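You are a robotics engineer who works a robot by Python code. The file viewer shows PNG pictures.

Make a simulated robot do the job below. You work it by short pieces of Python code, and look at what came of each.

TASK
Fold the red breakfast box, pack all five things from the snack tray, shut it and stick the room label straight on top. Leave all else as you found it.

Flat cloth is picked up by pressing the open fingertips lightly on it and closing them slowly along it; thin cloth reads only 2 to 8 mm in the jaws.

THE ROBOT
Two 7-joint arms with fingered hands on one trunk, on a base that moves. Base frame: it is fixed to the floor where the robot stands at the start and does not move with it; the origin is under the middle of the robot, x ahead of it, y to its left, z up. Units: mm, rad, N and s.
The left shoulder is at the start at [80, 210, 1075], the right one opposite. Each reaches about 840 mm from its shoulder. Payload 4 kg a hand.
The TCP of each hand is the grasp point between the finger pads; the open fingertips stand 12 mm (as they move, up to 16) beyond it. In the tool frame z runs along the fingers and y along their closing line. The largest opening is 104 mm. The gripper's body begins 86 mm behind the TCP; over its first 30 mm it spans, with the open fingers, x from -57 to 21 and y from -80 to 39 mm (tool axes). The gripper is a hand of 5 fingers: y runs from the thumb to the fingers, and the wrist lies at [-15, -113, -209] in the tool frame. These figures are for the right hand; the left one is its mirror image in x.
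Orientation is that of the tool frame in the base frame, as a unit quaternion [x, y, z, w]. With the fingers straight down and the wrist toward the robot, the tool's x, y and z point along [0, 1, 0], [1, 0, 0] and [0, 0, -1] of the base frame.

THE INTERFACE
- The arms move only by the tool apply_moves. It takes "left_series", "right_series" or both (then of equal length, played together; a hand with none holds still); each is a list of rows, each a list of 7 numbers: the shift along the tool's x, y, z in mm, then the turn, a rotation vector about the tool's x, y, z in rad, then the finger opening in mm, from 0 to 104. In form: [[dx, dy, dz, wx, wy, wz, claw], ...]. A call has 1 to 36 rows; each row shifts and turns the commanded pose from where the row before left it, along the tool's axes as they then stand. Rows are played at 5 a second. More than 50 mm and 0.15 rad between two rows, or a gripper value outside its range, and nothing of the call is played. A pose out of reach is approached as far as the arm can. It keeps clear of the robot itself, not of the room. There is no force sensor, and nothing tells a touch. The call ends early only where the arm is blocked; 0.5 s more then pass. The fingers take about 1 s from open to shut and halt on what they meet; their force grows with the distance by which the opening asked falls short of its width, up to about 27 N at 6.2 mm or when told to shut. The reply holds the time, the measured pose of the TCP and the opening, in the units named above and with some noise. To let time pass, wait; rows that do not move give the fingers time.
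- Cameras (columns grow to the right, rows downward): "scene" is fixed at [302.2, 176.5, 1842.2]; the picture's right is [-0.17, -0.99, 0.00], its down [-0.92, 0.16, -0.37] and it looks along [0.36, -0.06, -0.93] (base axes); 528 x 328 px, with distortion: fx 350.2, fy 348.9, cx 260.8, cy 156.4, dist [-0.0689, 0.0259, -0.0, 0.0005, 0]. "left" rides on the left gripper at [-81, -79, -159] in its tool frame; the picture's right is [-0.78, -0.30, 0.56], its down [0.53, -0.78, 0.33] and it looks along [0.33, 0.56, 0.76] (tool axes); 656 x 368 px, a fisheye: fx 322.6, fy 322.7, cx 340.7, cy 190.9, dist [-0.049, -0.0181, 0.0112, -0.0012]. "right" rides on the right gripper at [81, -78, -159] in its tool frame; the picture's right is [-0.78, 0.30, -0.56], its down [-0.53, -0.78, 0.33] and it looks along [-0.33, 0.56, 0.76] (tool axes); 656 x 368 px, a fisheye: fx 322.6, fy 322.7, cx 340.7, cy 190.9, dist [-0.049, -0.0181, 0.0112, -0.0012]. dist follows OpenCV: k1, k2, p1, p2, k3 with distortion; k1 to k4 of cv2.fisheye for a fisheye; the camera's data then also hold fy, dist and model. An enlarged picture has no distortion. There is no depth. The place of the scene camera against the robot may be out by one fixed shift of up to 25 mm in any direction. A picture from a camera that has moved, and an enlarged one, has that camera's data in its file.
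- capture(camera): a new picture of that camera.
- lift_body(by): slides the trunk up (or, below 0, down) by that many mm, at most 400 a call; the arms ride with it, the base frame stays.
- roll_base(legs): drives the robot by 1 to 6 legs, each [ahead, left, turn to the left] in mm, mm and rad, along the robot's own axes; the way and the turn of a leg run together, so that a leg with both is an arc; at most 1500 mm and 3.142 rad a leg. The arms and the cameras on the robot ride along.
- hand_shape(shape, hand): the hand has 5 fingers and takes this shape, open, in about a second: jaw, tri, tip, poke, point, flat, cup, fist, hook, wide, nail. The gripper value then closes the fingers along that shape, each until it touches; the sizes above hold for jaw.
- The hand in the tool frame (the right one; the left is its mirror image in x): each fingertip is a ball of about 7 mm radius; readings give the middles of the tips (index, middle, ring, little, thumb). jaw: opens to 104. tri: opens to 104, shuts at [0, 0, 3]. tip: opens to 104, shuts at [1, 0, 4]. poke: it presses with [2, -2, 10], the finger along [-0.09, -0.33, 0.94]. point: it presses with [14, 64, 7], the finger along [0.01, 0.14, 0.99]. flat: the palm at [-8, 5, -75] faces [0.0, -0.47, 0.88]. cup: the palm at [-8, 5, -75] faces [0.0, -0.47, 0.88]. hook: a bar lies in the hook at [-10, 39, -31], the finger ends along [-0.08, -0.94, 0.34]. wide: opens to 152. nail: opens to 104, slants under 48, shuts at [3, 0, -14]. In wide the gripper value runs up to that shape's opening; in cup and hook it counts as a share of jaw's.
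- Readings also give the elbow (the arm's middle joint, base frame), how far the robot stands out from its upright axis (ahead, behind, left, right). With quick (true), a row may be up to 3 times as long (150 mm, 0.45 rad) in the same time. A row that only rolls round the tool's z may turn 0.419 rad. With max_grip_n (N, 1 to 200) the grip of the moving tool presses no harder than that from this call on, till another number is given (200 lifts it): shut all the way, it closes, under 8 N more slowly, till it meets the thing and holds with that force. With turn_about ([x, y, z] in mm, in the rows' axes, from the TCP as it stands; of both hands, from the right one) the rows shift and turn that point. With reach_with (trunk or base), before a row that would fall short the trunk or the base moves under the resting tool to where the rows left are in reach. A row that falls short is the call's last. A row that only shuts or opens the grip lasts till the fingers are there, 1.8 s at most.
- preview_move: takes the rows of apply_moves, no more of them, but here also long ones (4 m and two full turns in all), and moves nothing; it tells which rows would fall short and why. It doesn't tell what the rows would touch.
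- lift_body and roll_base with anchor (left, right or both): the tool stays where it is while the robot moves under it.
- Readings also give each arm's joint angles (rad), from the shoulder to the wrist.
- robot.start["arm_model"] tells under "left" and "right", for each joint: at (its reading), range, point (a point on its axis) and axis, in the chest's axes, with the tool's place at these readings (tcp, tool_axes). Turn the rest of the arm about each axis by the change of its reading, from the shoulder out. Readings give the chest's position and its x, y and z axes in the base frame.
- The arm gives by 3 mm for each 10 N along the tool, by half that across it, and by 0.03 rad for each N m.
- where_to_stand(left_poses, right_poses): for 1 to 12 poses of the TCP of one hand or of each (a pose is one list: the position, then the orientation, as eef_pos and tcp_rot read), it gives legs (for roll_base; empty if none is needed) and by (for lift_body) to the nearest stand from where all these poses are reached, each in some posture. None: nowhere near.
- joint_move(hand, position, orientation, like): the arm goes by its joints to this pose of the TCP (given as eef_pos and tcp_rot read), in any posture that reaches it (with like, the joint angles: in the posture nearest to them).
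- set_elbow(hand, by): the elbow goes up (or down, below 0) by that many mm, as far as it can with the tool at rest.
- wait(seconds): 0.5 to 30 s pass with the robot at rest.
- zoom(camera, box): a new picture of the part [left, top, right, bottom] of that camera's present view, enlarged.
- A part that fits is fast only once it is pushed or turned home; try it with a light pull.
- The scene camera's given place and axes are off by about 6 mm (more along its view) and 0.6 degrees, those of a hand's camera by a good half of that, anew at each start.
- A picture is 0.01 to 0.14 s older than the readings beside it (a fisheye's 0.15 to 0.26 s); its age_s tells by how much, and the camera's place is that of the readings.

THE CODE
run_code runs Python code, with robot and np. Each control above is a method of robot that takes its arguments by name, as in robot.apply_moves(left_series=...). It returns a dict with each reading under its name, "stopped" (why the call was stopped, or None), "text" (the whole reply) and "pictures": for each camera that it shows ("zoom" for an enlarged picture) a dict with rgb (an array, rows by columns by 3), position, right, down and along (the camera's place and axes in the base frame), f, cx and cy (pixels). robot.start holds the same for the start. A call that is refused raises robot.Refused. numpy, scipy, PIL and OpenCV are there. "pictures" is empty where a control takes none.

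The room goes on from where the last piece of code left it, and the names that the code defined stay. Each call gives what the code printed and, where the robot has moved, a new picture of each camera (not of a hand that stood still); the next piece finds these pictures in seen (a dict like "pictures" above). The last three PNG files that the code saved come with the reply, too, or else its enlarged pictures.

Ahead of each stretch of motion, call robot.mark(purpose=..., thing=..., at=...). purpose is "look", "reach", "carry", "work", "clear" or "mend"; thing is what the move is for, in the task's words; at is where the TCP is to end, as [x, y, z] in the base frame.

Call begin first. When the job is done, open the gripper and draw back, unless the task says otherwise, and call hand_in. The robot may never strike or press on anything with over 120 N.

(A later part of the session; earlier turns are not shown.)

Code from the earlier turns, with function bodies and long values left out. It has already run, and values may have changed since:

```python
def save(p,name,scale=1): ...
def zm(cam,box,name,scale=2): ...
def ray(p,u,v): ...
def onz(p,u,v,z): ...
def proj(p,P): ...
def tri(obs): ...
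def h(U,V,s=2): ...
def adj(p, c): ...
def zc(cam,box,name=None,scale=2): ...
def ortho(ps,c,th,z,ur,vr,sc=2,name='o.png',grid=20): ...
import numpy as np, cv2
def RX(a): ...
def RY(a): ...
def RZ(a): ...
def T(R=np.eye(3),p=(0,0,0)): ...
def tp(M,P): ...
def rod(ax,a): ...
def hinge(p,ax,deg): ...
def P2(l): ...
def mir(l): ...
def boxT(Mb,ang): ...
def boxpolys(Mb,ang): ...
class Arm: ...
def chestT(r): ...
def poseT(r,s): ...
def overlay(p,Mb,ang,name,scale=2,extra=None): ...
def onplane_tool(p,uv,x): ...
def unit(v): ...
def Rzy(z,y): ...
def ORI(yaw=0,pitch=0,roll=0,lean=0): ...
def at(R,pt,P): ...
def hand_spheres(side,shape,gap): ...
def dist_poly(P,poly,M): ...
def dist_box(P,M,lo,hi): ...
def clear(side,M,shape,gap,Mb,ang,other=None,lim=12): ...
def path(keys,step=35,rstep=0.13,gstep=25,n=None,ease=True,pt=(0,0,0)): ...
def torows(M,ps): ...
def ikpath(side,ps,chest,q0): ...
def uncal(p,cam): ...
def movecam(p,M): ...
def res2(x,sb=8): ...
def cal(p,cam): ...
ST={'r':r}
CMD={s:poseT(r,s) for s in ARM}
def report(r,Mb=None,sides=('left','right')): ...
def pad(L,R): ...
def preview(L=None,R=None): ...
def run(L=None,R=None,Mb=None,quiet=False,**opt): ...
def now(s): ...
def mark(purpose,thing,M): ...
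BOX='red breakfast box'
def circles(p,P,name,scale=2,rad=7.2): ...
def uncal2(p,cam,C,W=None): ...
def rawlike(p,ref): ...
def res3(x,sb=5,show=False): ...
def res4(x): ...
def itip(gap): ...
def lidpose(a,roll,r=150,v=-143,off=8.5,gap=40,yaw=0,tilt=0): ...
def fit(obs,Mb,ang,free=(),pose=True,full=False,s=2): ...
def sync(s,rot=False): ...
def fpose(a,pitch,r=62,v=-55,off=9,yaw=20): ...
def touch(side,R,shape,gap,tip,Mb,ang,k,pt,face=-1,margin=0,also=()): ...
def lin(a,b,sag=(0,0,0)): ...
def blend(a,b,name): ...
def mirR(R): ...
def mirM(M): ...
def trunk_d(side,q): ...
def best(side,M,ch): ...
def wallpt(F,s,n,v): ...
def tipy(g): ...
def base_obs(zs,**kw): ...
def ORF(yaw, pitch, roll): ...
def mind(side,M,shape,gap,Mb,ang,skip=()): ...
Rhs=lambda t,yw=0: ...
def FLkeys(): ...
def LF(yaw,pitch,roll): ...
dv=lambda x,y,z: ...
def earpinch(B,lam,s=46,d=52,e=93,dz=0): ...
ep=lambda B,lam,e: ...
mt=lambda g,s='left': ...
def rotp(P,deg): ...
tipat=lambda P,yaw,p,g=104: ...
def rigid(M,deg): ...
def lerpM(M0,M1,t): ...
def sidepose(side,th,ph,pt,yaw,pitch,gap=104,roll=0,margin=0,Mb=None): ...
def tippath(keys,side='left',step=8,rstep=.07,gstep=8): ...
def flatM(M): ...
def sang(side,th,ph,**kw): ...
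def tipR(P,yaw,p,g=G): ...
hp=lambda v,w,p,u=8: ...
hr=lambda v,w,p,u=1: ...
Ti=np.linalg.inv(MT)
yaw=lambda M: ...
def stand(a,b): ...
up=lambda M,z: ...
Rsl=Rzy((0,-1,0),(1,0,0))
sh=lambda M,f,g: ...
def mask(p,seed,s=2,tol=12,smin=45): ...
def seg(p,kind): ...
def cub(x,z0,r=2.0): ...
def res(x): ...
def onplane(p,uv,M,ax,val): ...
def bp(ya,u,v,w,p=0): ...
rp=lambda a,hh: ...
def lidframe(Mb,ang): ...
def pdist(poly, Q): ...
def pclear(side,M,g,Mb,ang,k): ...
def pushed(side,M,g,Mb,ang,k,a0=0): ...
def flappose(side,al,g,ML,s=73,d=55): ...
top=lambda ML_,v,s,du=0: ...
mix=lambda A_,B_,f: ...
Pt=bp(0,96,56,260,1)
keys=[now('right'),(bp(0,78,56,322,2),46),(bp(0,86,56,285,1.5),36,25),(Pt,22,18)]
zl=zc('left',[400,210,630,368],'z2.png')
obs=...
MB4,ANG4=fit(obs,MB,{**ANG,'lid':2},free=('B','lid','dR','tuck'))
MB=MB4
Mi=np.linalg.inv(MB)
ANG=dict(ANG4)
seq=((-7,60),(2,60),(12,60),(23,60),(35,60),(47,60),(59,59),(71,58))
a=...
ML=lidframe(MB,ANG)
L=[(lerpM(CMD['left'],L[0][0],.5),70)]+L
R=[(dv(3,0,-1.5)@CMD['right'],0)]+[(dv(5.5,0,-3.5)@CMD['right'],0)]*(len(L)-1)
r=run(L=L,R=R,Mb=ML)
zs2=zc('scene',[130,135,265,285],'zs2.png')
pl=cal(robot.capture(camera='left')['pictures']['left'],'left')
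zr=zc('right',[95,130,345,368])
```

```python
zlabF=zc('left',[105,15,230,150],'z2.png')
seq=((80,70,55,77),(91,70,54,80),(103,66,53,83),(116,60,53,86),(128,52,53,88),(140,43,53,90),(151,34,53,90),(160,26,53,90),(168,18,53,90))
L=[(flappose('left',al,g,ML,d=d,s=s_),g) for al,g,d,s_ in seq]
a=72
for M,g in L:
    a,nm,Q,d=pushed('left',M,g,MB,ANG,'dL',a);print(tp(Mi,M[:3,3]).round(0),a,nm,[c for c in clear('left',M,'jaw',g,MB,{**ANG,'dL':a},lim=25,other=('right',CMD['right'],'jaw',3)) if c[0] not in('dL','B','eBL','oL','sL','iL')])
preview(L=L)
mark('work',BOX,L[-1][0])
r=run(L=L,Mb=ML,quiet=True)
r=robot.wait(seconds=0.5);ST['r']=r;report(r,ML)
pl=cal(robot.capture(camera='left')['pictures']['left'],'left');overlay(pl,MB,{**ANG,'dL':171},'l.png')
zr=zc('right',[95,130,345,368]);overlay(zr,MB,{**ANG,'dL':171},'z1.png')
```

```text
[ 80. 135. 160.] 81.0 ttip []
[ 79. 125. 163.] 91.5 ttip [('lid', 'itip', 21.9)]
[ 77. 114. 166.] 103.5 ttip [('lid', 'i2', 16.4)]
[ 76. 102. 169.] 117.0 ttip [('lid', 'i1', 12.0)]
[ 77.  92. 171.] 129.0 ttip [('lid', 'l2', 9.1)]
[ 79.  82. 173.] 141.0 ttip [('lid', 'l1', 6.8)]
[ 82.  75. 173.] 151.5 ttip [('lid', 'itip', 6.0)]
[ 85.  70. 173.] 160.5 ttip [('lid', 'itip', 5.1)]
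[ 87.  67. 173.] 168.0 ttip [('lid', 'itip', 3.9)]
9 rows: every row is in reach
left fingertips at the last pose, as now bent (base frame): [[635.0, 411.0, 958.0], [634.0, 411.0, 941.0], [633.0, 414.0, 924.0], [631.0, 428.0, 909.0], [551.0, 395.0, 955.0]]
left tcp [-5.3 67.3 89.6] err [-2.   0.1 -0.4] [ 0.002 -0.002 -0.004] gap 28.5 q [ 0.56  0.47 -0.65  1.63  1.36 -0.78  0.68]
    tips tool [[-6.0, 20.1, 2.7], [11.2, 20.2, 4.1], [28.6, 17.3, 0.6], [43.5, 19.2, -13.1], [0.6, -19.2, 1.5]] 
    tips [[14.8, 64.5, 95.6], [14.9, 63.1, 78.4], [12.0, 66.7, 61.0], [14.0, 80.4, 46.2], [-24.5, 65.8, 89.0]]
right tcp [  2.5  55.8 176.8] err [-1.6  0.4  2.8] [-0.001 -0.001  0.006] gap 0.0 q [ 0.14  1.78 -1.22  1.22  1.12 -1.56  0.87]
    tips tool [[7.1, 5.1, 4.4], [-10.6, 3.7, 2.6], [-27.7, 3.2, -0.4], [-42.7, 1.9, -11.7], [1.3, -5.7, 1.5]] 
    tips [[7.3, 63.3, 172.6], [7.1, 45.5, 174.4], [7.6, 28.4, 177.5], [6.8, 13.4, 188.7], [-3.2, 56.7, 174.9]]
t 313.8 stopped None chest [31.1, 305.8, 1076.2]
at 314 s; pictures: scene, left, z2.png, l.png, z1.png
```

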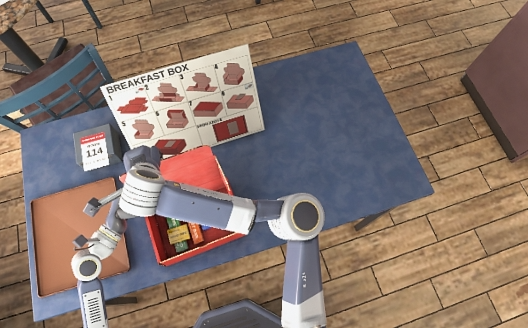

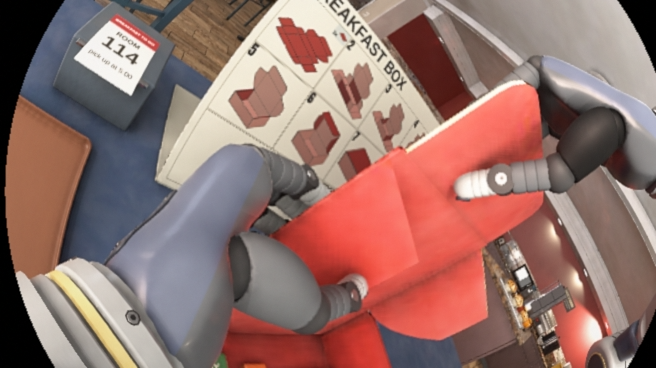

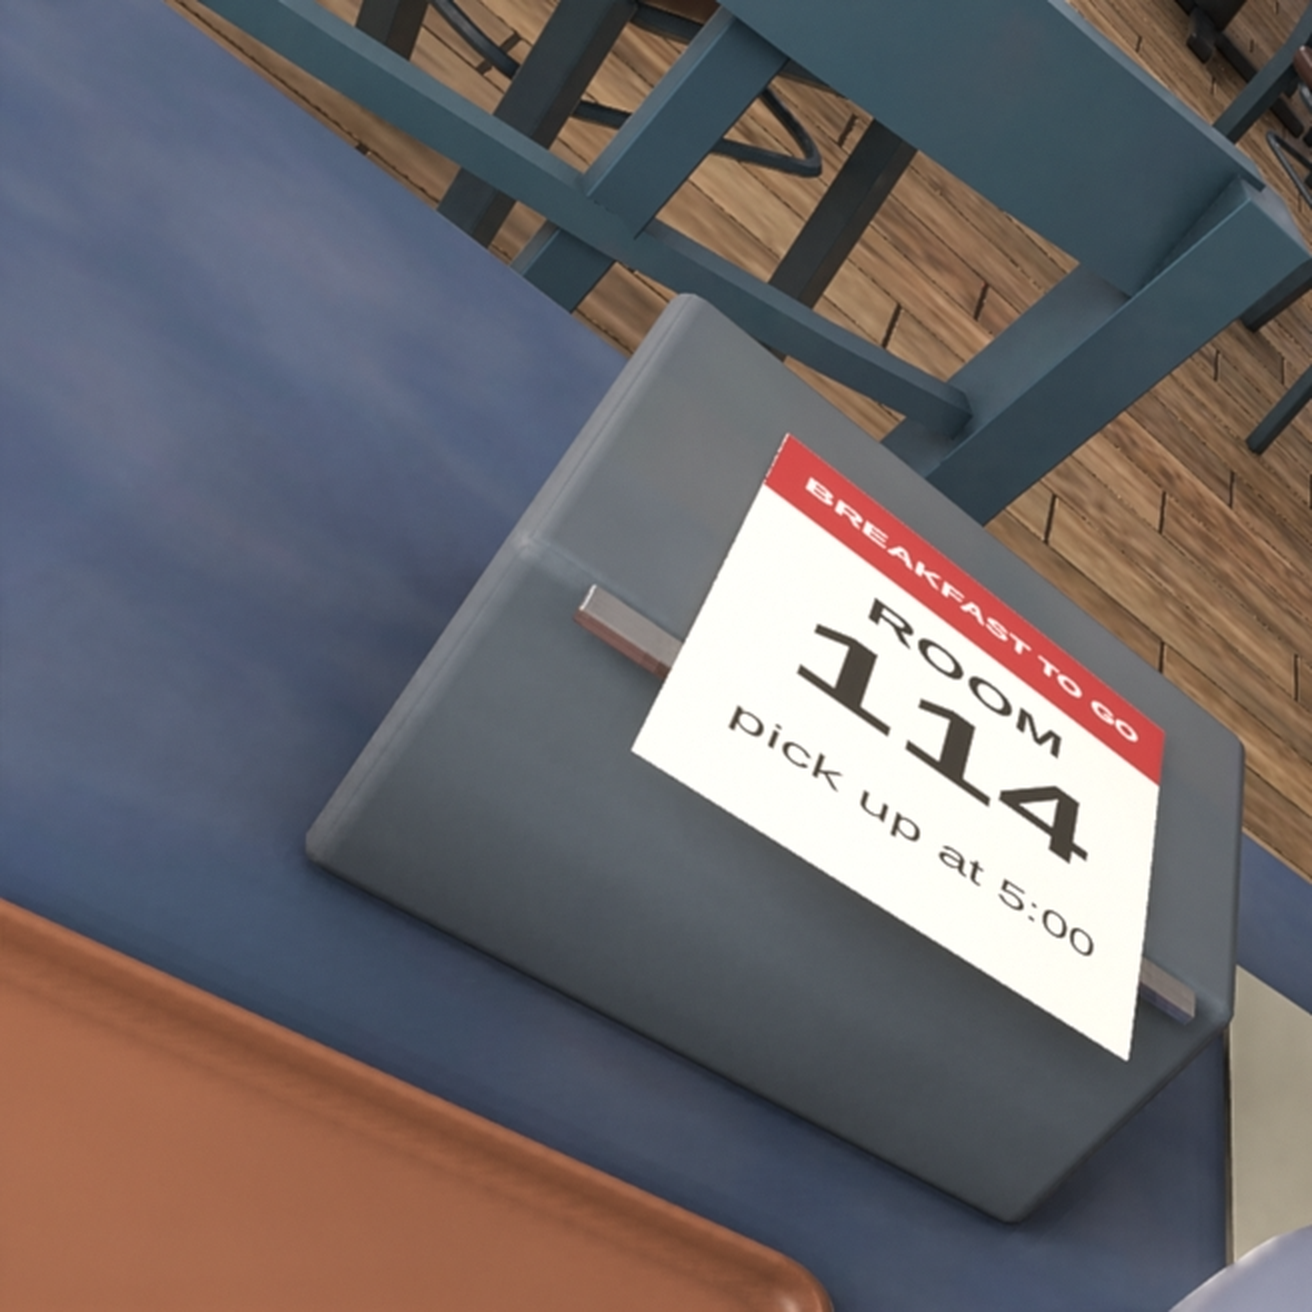

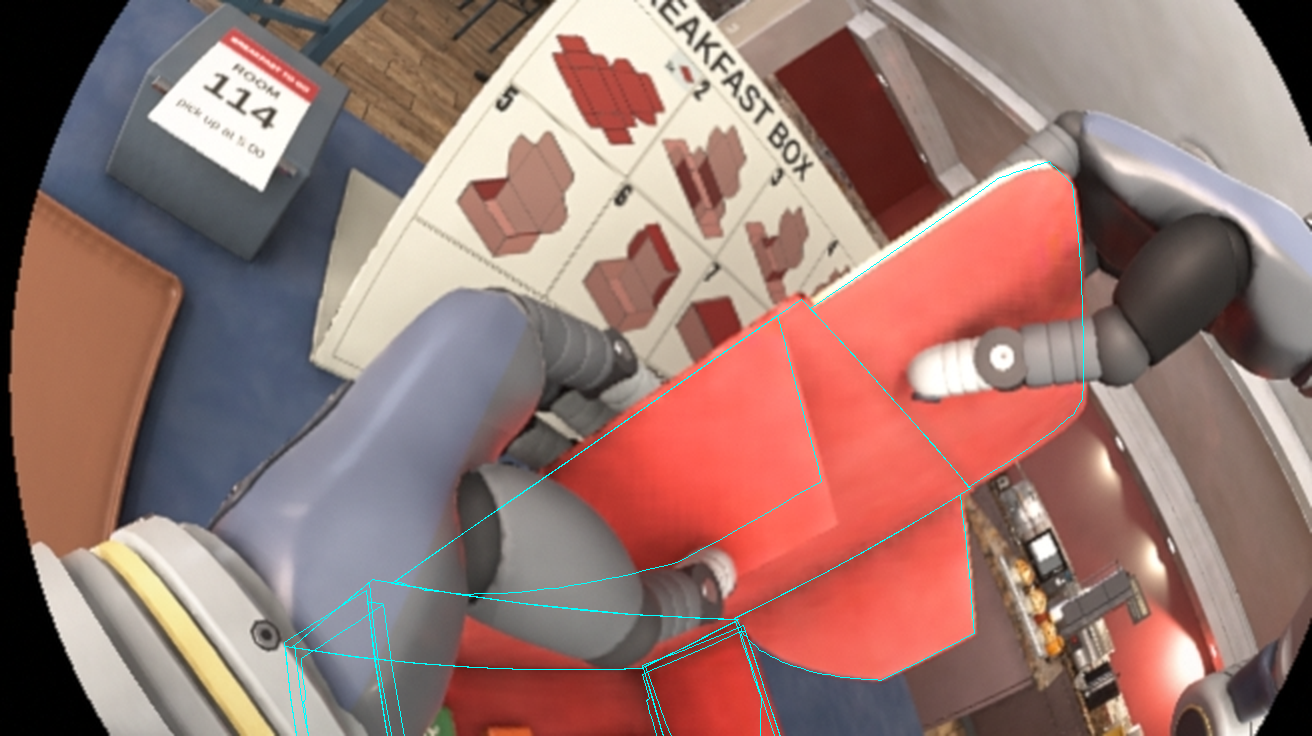

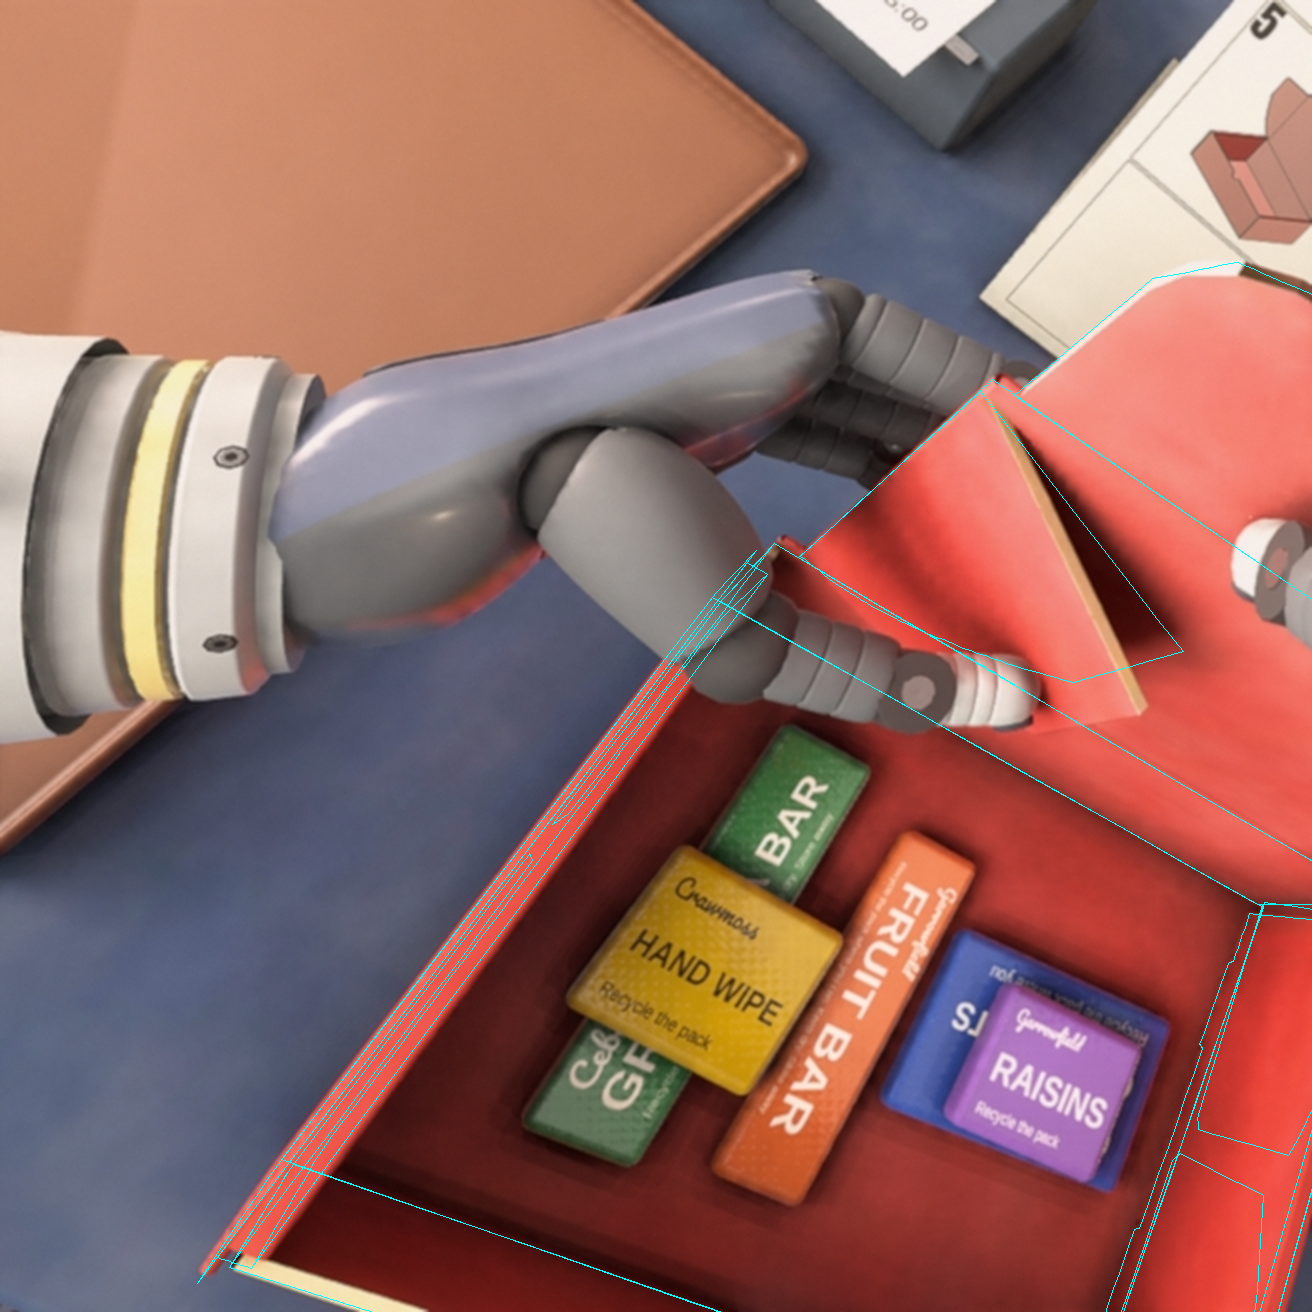

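```python
Ps=ML@T(Rsl,(0.5,67,90))
r=run(L=[(Ps,10),(Ps,0)],Mb=ML,max_grip_n=14,quiet=True)
r=robot.wait(seconds=0.6);ST['r']=r;report(r,ML)
zr=zc('right',[95,130,345,368]);overlay(zr,MB,{**ANG,'dL':175},'z1.png')
```

```text
left tcp [-2.4 67.9 89.6] err [-2.9  0.9 -0.4] [-0.002 -0.005 -0.001] gap 14.0 q [ 0.55  0.48 -0.65  1.62  1.38 -0.78  0.67]
    tips tool [[-6.3, 11.8, 2.9], [10.9, 12.9, 3.4], [28.0, 13.2, 0.1], [42.6, 13.1, -11.8], [-1.1, -8.1, 1.3]] 
    tips [[9.4, 65.0, 96.0], [10.5, 64.5, 78.8], [10.9, 67.7, 61.7], [10.9, 79.6, 47.1], [-10.5, 66.6, 90.7]]
right tcp [  2.4  56.1 176.9] err [-1.6  0.6  2.9] [ 0.001 -0.001  0.008] gap 0.0 q [ 0.14  1.78 -1.22  1.23  1.12 -1.56  0.87]
    tips tool [[4.3, 5.4, 4.5], [-11.3, 3.9, 2.4], [-26.4, 3.3, -0.4], [-43.7, 1.4, -12.7], [0.1, -7.5, 2.1]] 
    tips [[7.7, 60.8, 172.7], [7.3, 45.1, 174.7], [7.6, 30.0, 177.5], [6.3, 12.5, 189.7], [-4.9, 55.6, 174.3]]
t 315.5 stopped None chest [31.4, 305.8, 1076.2]
at 315 s; pictures: scene, left, z1.png
```

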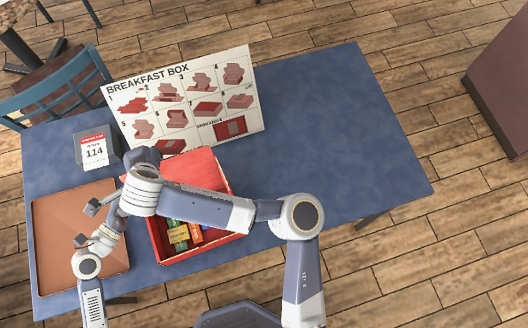

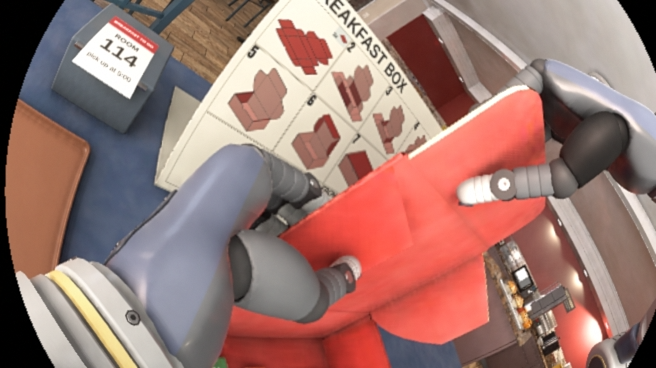

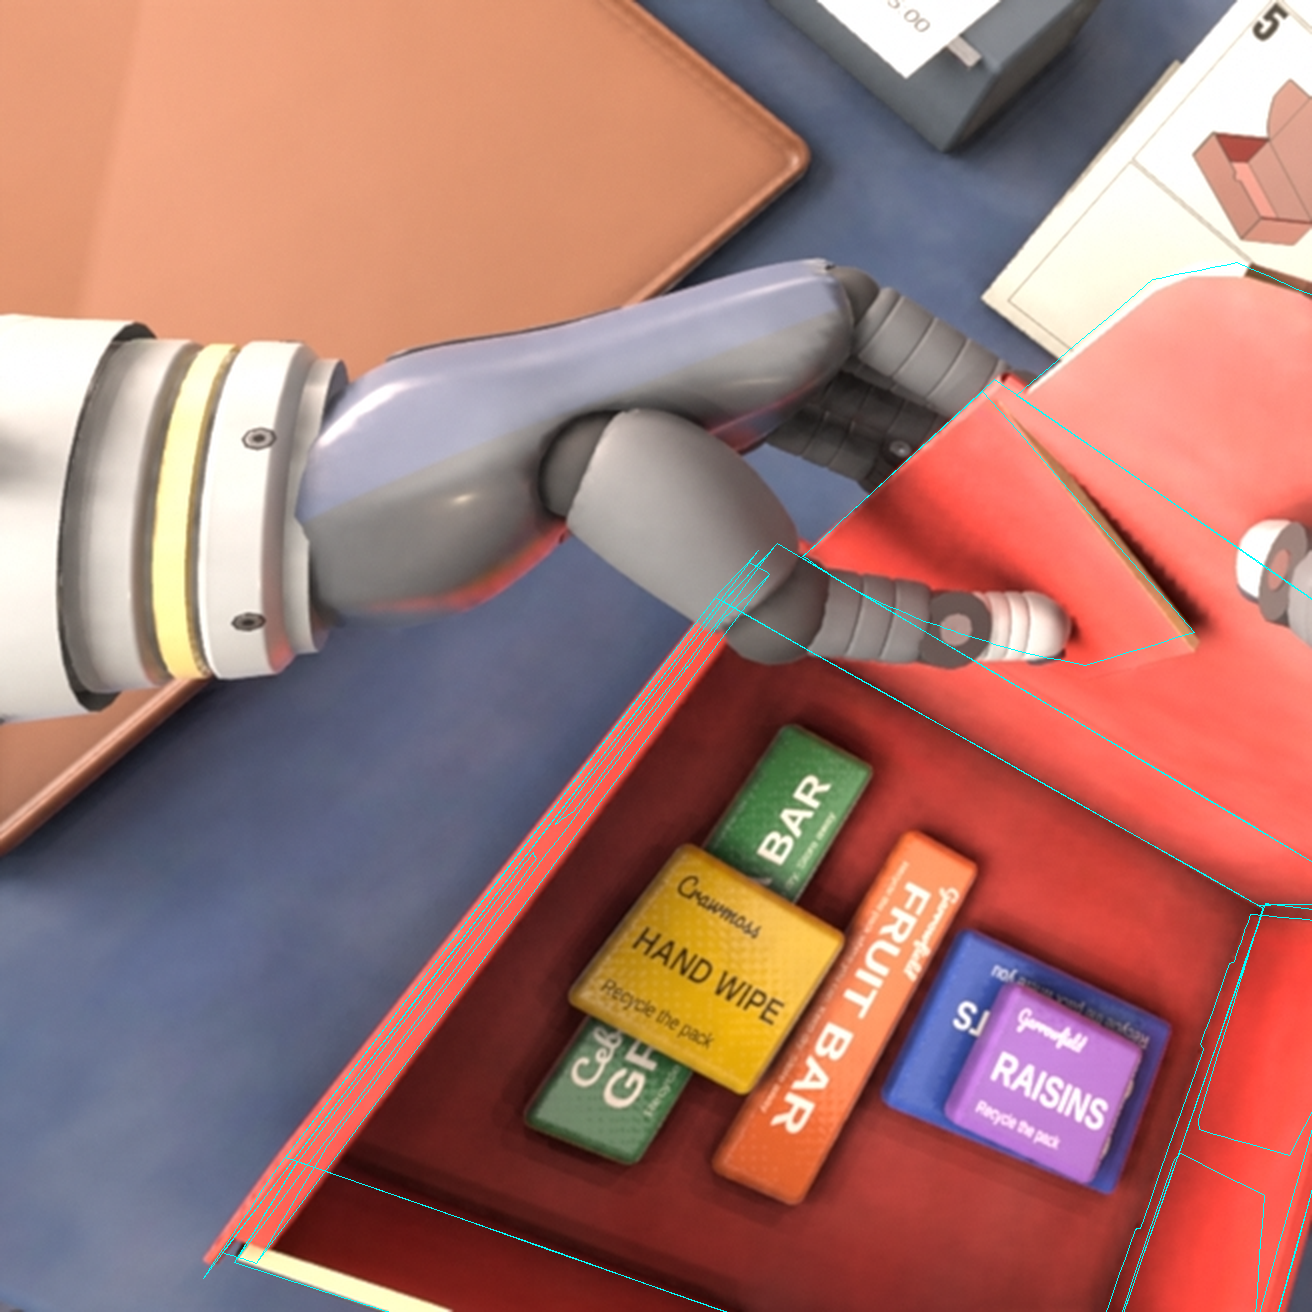

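```python
ANG['dL']=174;ANG['tuck']=0;ANG['dR']=86.5
def tuckpose(th,g,ML_,e=58,prel=0,v=25):
    a=np.radians(th);tip=np.array([-e*np.sin(a)+8.8*np.cos(a),v,159.2+e*np.cos(a)+8.8*np.sin(a)])
    R_=ORI(0,prel);return ML_@T(R_,tip-R_@np.array([0,-(g/2+7.3),2.5]))
c=np.linalg.inv(ML)@CMD['right'];print(c[:3,3].round(1))
T0=tuckpose(-9,70,ML,e=60,prel=4)
keys=[(up(CMD['right'],3),30),(ML@T(c[:3,:3],(3,53,215)),44),(ML@T(ORI(0,4),(16,42,253)),58),(ML@T(ORI(0,4),(50,30,254)),68),(T0,70,20)]
R=[(up(CMD['right'],3),30)]+path(keys,step=34)
for M,g in R: print(tp(np.linalg.inv(ML),M[:3,3]).round(0),round(g),clear('right',M,'jaw',g,MB,ANG,lim=12,other=('left',CMD['left'],'jaw',10)))
sw=((0,70,60,4),(10,70,60,4),(22,70,60,4),(35,70,59,3),(48,70,58,2),(61,70,56,0),(74,70,54,-2),(86,70,52,-4),(97,70,50,-6),(106,70,49,-8))
R2=[(tuckpose(th,g,ML,e,p),g) for th,g,e,p in sw]
a=0
for M,g in R2:
    a,nm,Q,d=pushed('right',M,g,MB,ANG,'tuck',a);print(tp(np.linalg.inv(ML),M[:3,3]).round(0),a,nm,round(Q[0]-321.9),[c for c in clear('right',M,'jaw',g,MB,{**ANG,'tuck':a},lim=25,other=('left',CMD['left'],'jaw',10)) if c[0]!='tuck'],best('right',M,chestT(ST['r'])))
preview(R=R+R2)
```

```text
[  4.   55.5 173.9]
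[  4.  55. 177.] 30 [('tuck', 'ttip', 9.8)]
[  3.  55. 192.] 35 []
[  3.  52. 220.] 46 []
[ 12.  44. 250.] 55 []
[ 38.  34. 254.] 64 [('tuck', 'ttip', 5.5)]
[ 54.  28. 252.] 68 [('tuck', 'ttip', 8.4)]
[ 59.  25. 235.] 69 [('tuck', 't2', 7.3)]
[ 60.  25. 223.] 70 [('tuck', 't2', 6.0)]
[ 51.  25. 225.] 3.0 t2 78 [] 0.35
[ 40.  25. 225.] 10.5 ttip 60 [] 0.34
[ 28.  25. 224.] 22.5 ttip 60 [] 0.33
[ 15.  25. 217.] 36.0 ttip 59 [] 0.32
[  5.  25. 209.] 48.0 ttip 58 [] 0.32
[ -2.  25. 197.] 61.5 ttip 56 [] 0.32
[ -7.  25. 184.] 75.0 ttip 54 [] 0.33
[ -9.  25. 171.] 87.0 ttip 52 [('lid', 'itip', 24.2)] 0.33
[ -8.  25. 160.] 97.5 ttip 50 [('lid', 'i2', 22.9)] 0.34
[ -7.  25. 151.] 106.5 ttip 49 [('lid', 'i2', 23.5)] 0.34
18 rows: every row is in reach
right fingertips at the last pose, as now bent (base frame): [[604.0, 369.0, 1009.0], [607.0, 353.0, 1010.0], [610.0, 337.0, 1013.0], [614.0, 322.0, 1026.0], [594.0, 362.0, 1013.0]]
at 315 s; pictures: scene
```

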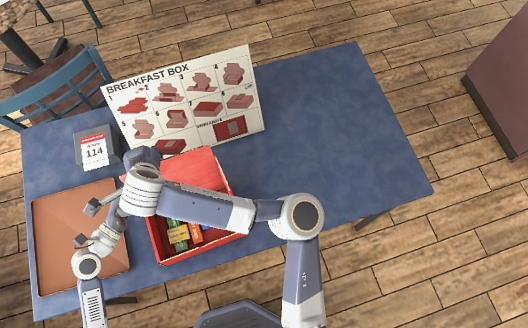

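```python
T0=tuckpose(-12,70,ML,e=62,prel=2)
keys=[(up(CMD['right'],3),30),(ML@T(c[:3,:3],(3,53,215)),44),(ML@T(ORI(0,3),(14,42,258)),58),(ML@T(ORI(0,2),(53,30,261)),68),(T0,70,20)]
R=[(up(CMD['right'],3),30)]+path(keys,step=34)
print([(tp(np.linalg.inv(ML),M[:3,3]).round(0).tolist(),clear('right',M,'jaw',g,MB,ANG,lim=12)) for M,g in R])
L=[(up(CMD['left'],-2),0),(up(CMD['left'],-3.5),0)]
mark('reach',BOX,T0)
r=run(L=L,R=R,Mb=ML)
pl=cal(robot.capture(camera='left')['pictures']['left'],'left');overlay(pl,MB,ANG,'l.png')
pr=cal(robot.capture(camera='right')['pictures']['right'],'right');overlay(pr,MB,ANG,'r.png')
```

```text
[([4.0, 55.0, 177.0], [('tuck', 'ttip', 9.8)]), ([3.0, 55.0, 193.0], []), ([4.0, 51.0, 226.0], []), ([13.0, 43.0, 257.0], []), ([45.0, 33.0, 261.0], []), ([58.0, 28.0, 257.0], []), ([63.0, 25.0, 236.0], [('tuck', 't2', 11.4)]), ([64.0, 25.0, 222.0], [('tuck', 't2', 10.2)])]
left tcp [-1.7 68.6 88.8] err [-2.4  1.6  2.2] [-0.004 -0.004  0.001] gap 12.4 q [ 0.55  0.48 -0.65  1.61  1.38 -0.78  0.66]
    tips tool [[-6.3, 11.8, 2.9], [9.8, 11.7, 2.8], [28.0, 13.2, 0.1], [42.0, 13.4, -12.1], [-2.2, -7.5, 1.1]] 
    tips [[10.0, 65.7, 95.1], [10.0, 65.8, 79.0], [11.6, 68.4, 60.8], [11.8, 80.5, 46.8], [-9.2, 67.5, 90.9]]
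right tcp [ 62.   25.2 222.3] err [-1.7  0.2  0.3] [-0.004 -0.001  0.002] gap 67.0 q [ 0.03  1.87 -1.21  0.81  1.14 -1.53  0.64]
    tips tool [[5.7, 39.8, 3.7], [-10.9, 41.7, 4.4], [-26.9, 41.7, 1.0], [-43.4, 45.4, -12.7], [0.1, -42.5, 3.1]] 
    tips [[101.9, 30.9, 220.0], [103.8, 14.3, 219.4], [103.7, -1.7, 222.9], [107.0, -18.1, 236.8], [19.6, 25.2, 217.6]]
t 317.7 stopped None chest [32.1, 304.7, 1075.3]
at 318 s; pictures: scene, right, l.png, r.png
```

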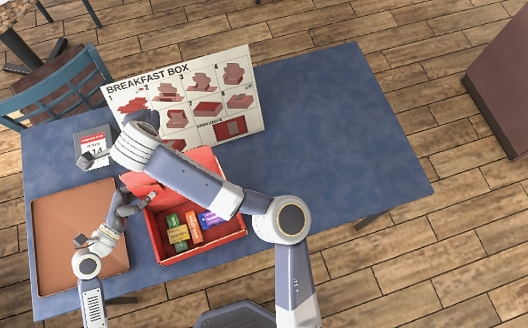

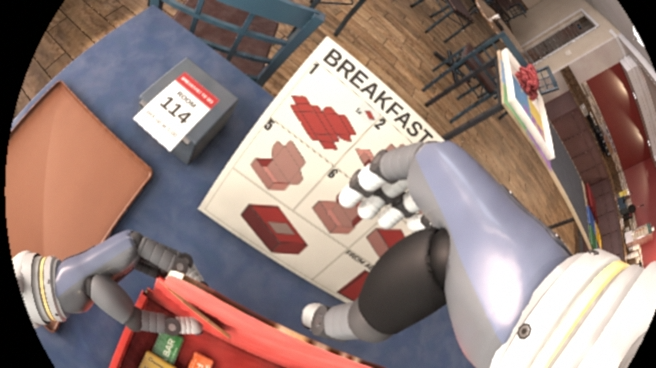

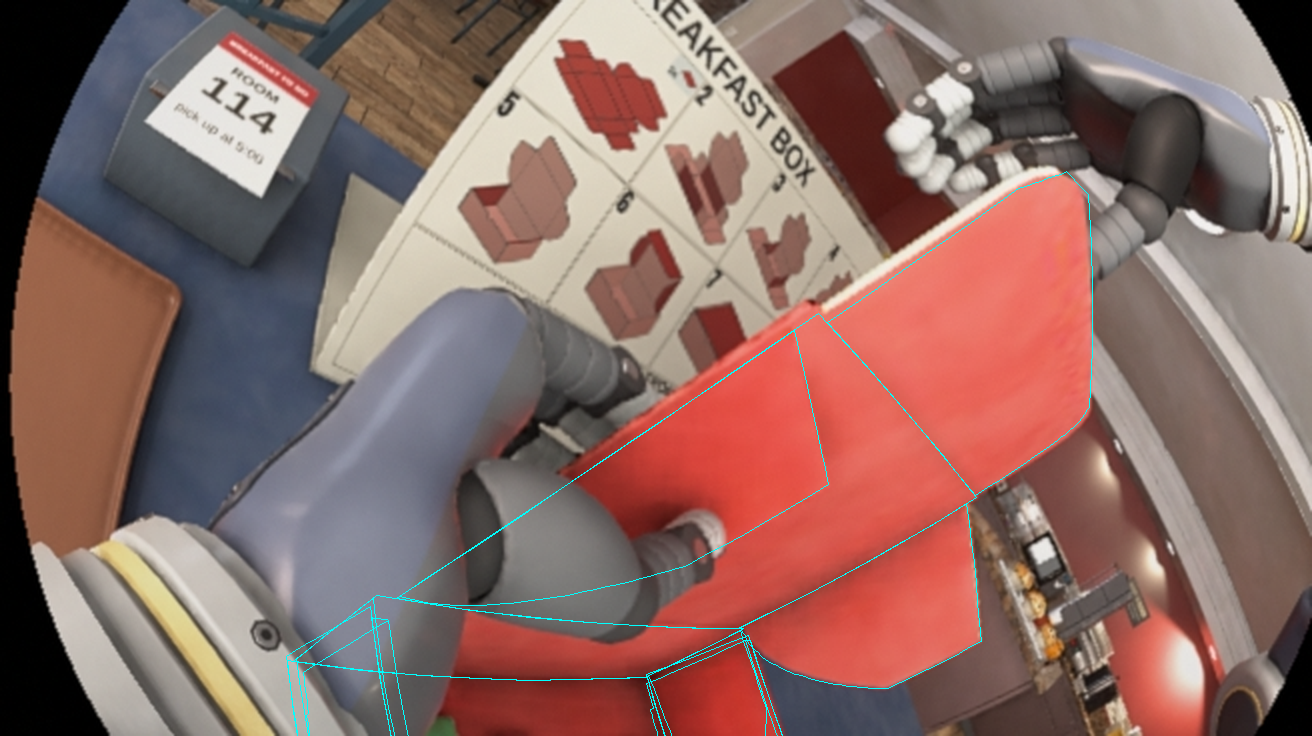

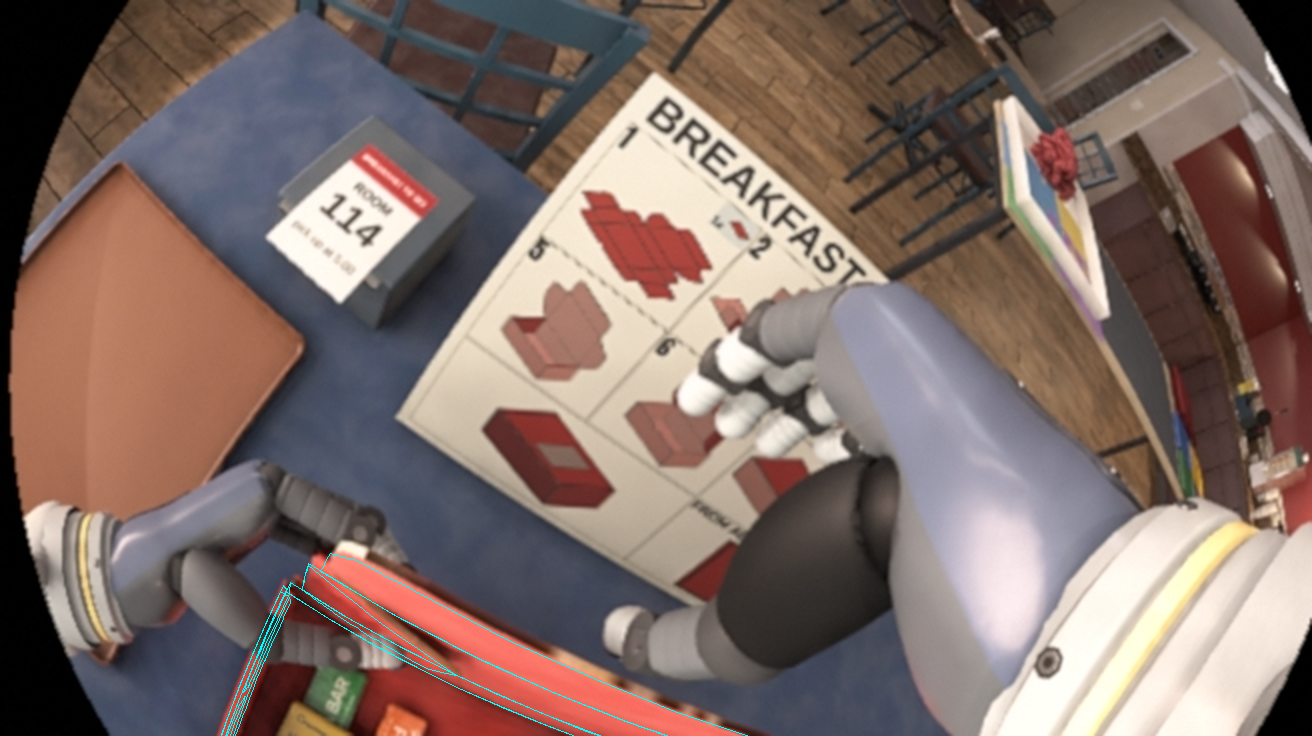

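```python
sw=((-2,70,61,2),(9,70,60,2),(21,70,60,2),(34,70,59,2),(47,70,58,1),(60,70,56,0),(74,70,54,-2))
R=[(tuckpose(th,g,ML,e,p),g) for th,g,e,p in sw]
mark('work',BOX,R[-1][0])
r=run(R=R,Mb=ML);report(r,ML,['left'])
pl=cal(robot.capture(camera='left')['pictures']['left'],'left');overlay(pl,MB,{**ANG,'tuck':74},'l.png')
pr=cal(robot.capture(camera='right')['pictures']['right'],'right');overlay(pr,MB,{**ANG,'tuck':74},'r.png')
```

```text
right tcp [ -7.9  23.9 186. ] err [-0.8 -1.1  2.4] [ 0.005  0.003 -0.001] gap 68.1 q [ 0.18  1.81 -1.18  1.18  1.19 -1.66  0.85]
    tips tool [[5.7, 39.8, 3.7], [-10.9, 41.7, 4.4], [-26.9, 41.7, 1.0], [-43.6, 44.3, -12.8], [-0.4, -38.9, 3.1]] 
    tips [[31.8, 29.6, 180.8], [33.6, 13.0, 179.9], [33.7, -3.0, 183.2], [36.8, -19.8, 196.9], [-46.9, 23.6, 184.4]]
t 319.6 stopped None chest [31.6, 306.4, 1074.0]
left tcp [-4.2 66.9 87. ] err [-4.8 -0.1  0.5] [-0.002 -0.014 -0.017] gap 10.1 q [ 0.55  0.48 -0.65  1.61  1.4  -0.78  0.64]
    tips tool [[-5.8, 4.4, 1.7], [9.9, 8.6, 2.7], [27.6, 13.2, 1.3], [42.9, 18.5, -10.6], [3.7, -15.5, 4.0]] 
    tips [[0.1, 65.1, 92.8], [4.5, 64.0, 77.2], [9.4, 65.3, 59.6], [15.1, 77.0, 44.3], [-19.7, 63.1, 83.0]]
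t 319.6 stopped None chest [31.6, 306.4, 1074.0]
at 320 s; pictures: scene, right, l.png, r.png
```

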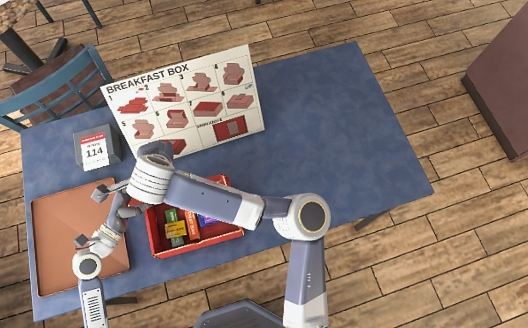

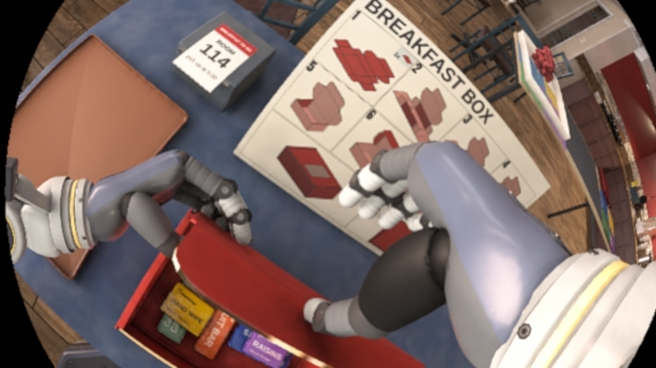

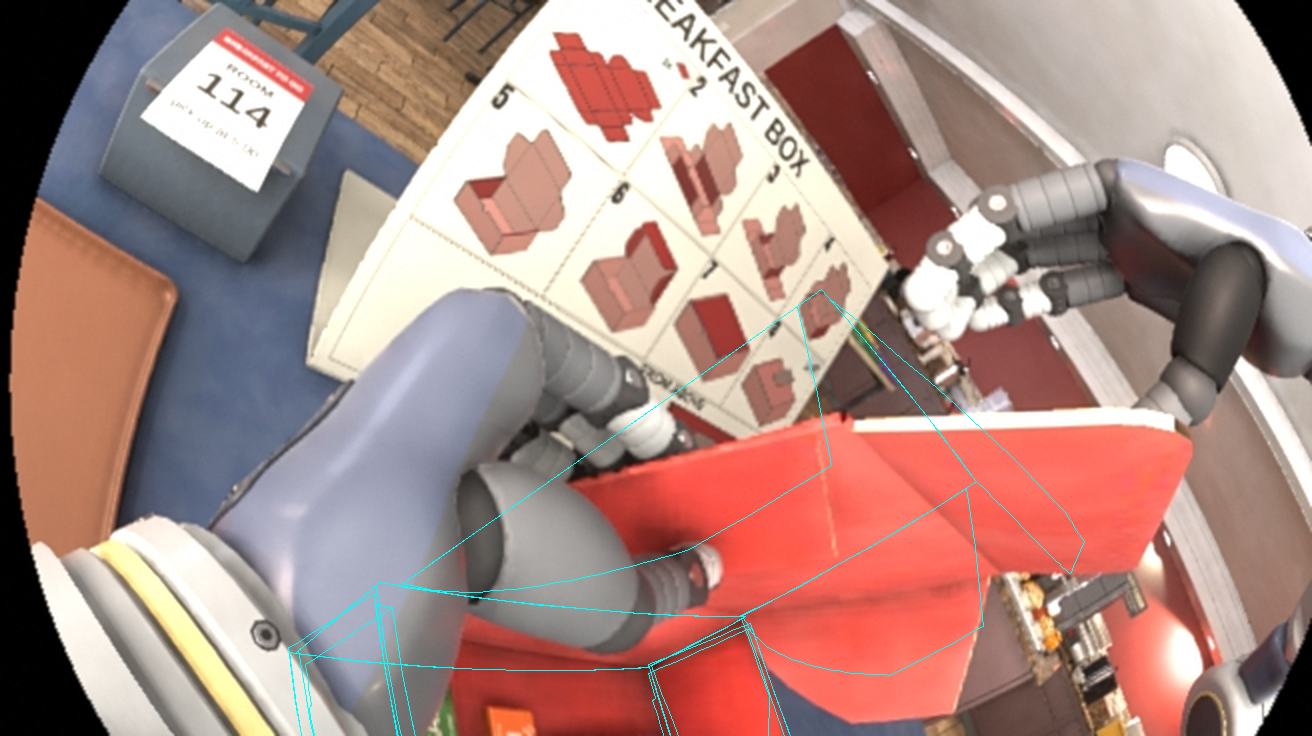

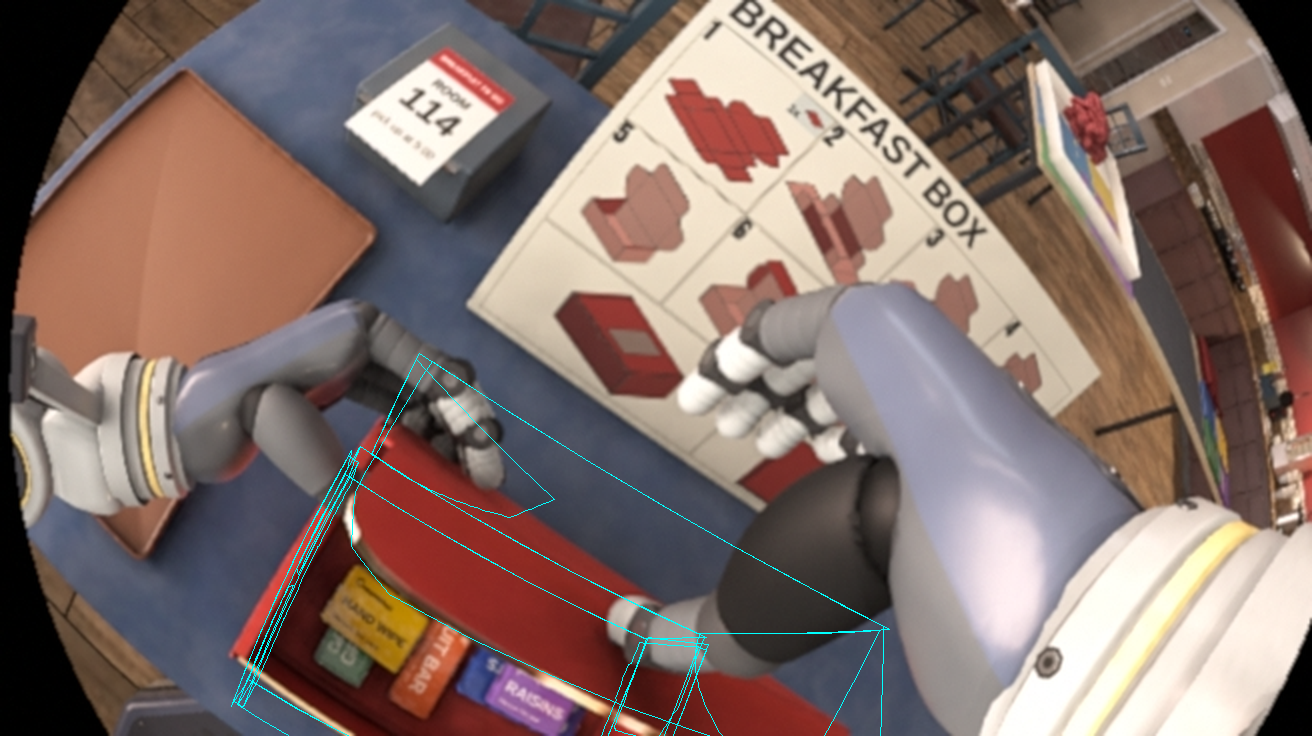

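```python
zs2=zc('scene',[130,150,265,285],'zs2.png')
zl=zc('left',[370,170,620,368],'z2.png')
zr=zc('right',[105,190,345,368],'z1.png')
```

```text
at 320 s; pictures: zs2.png, z2.png, z1.png
```

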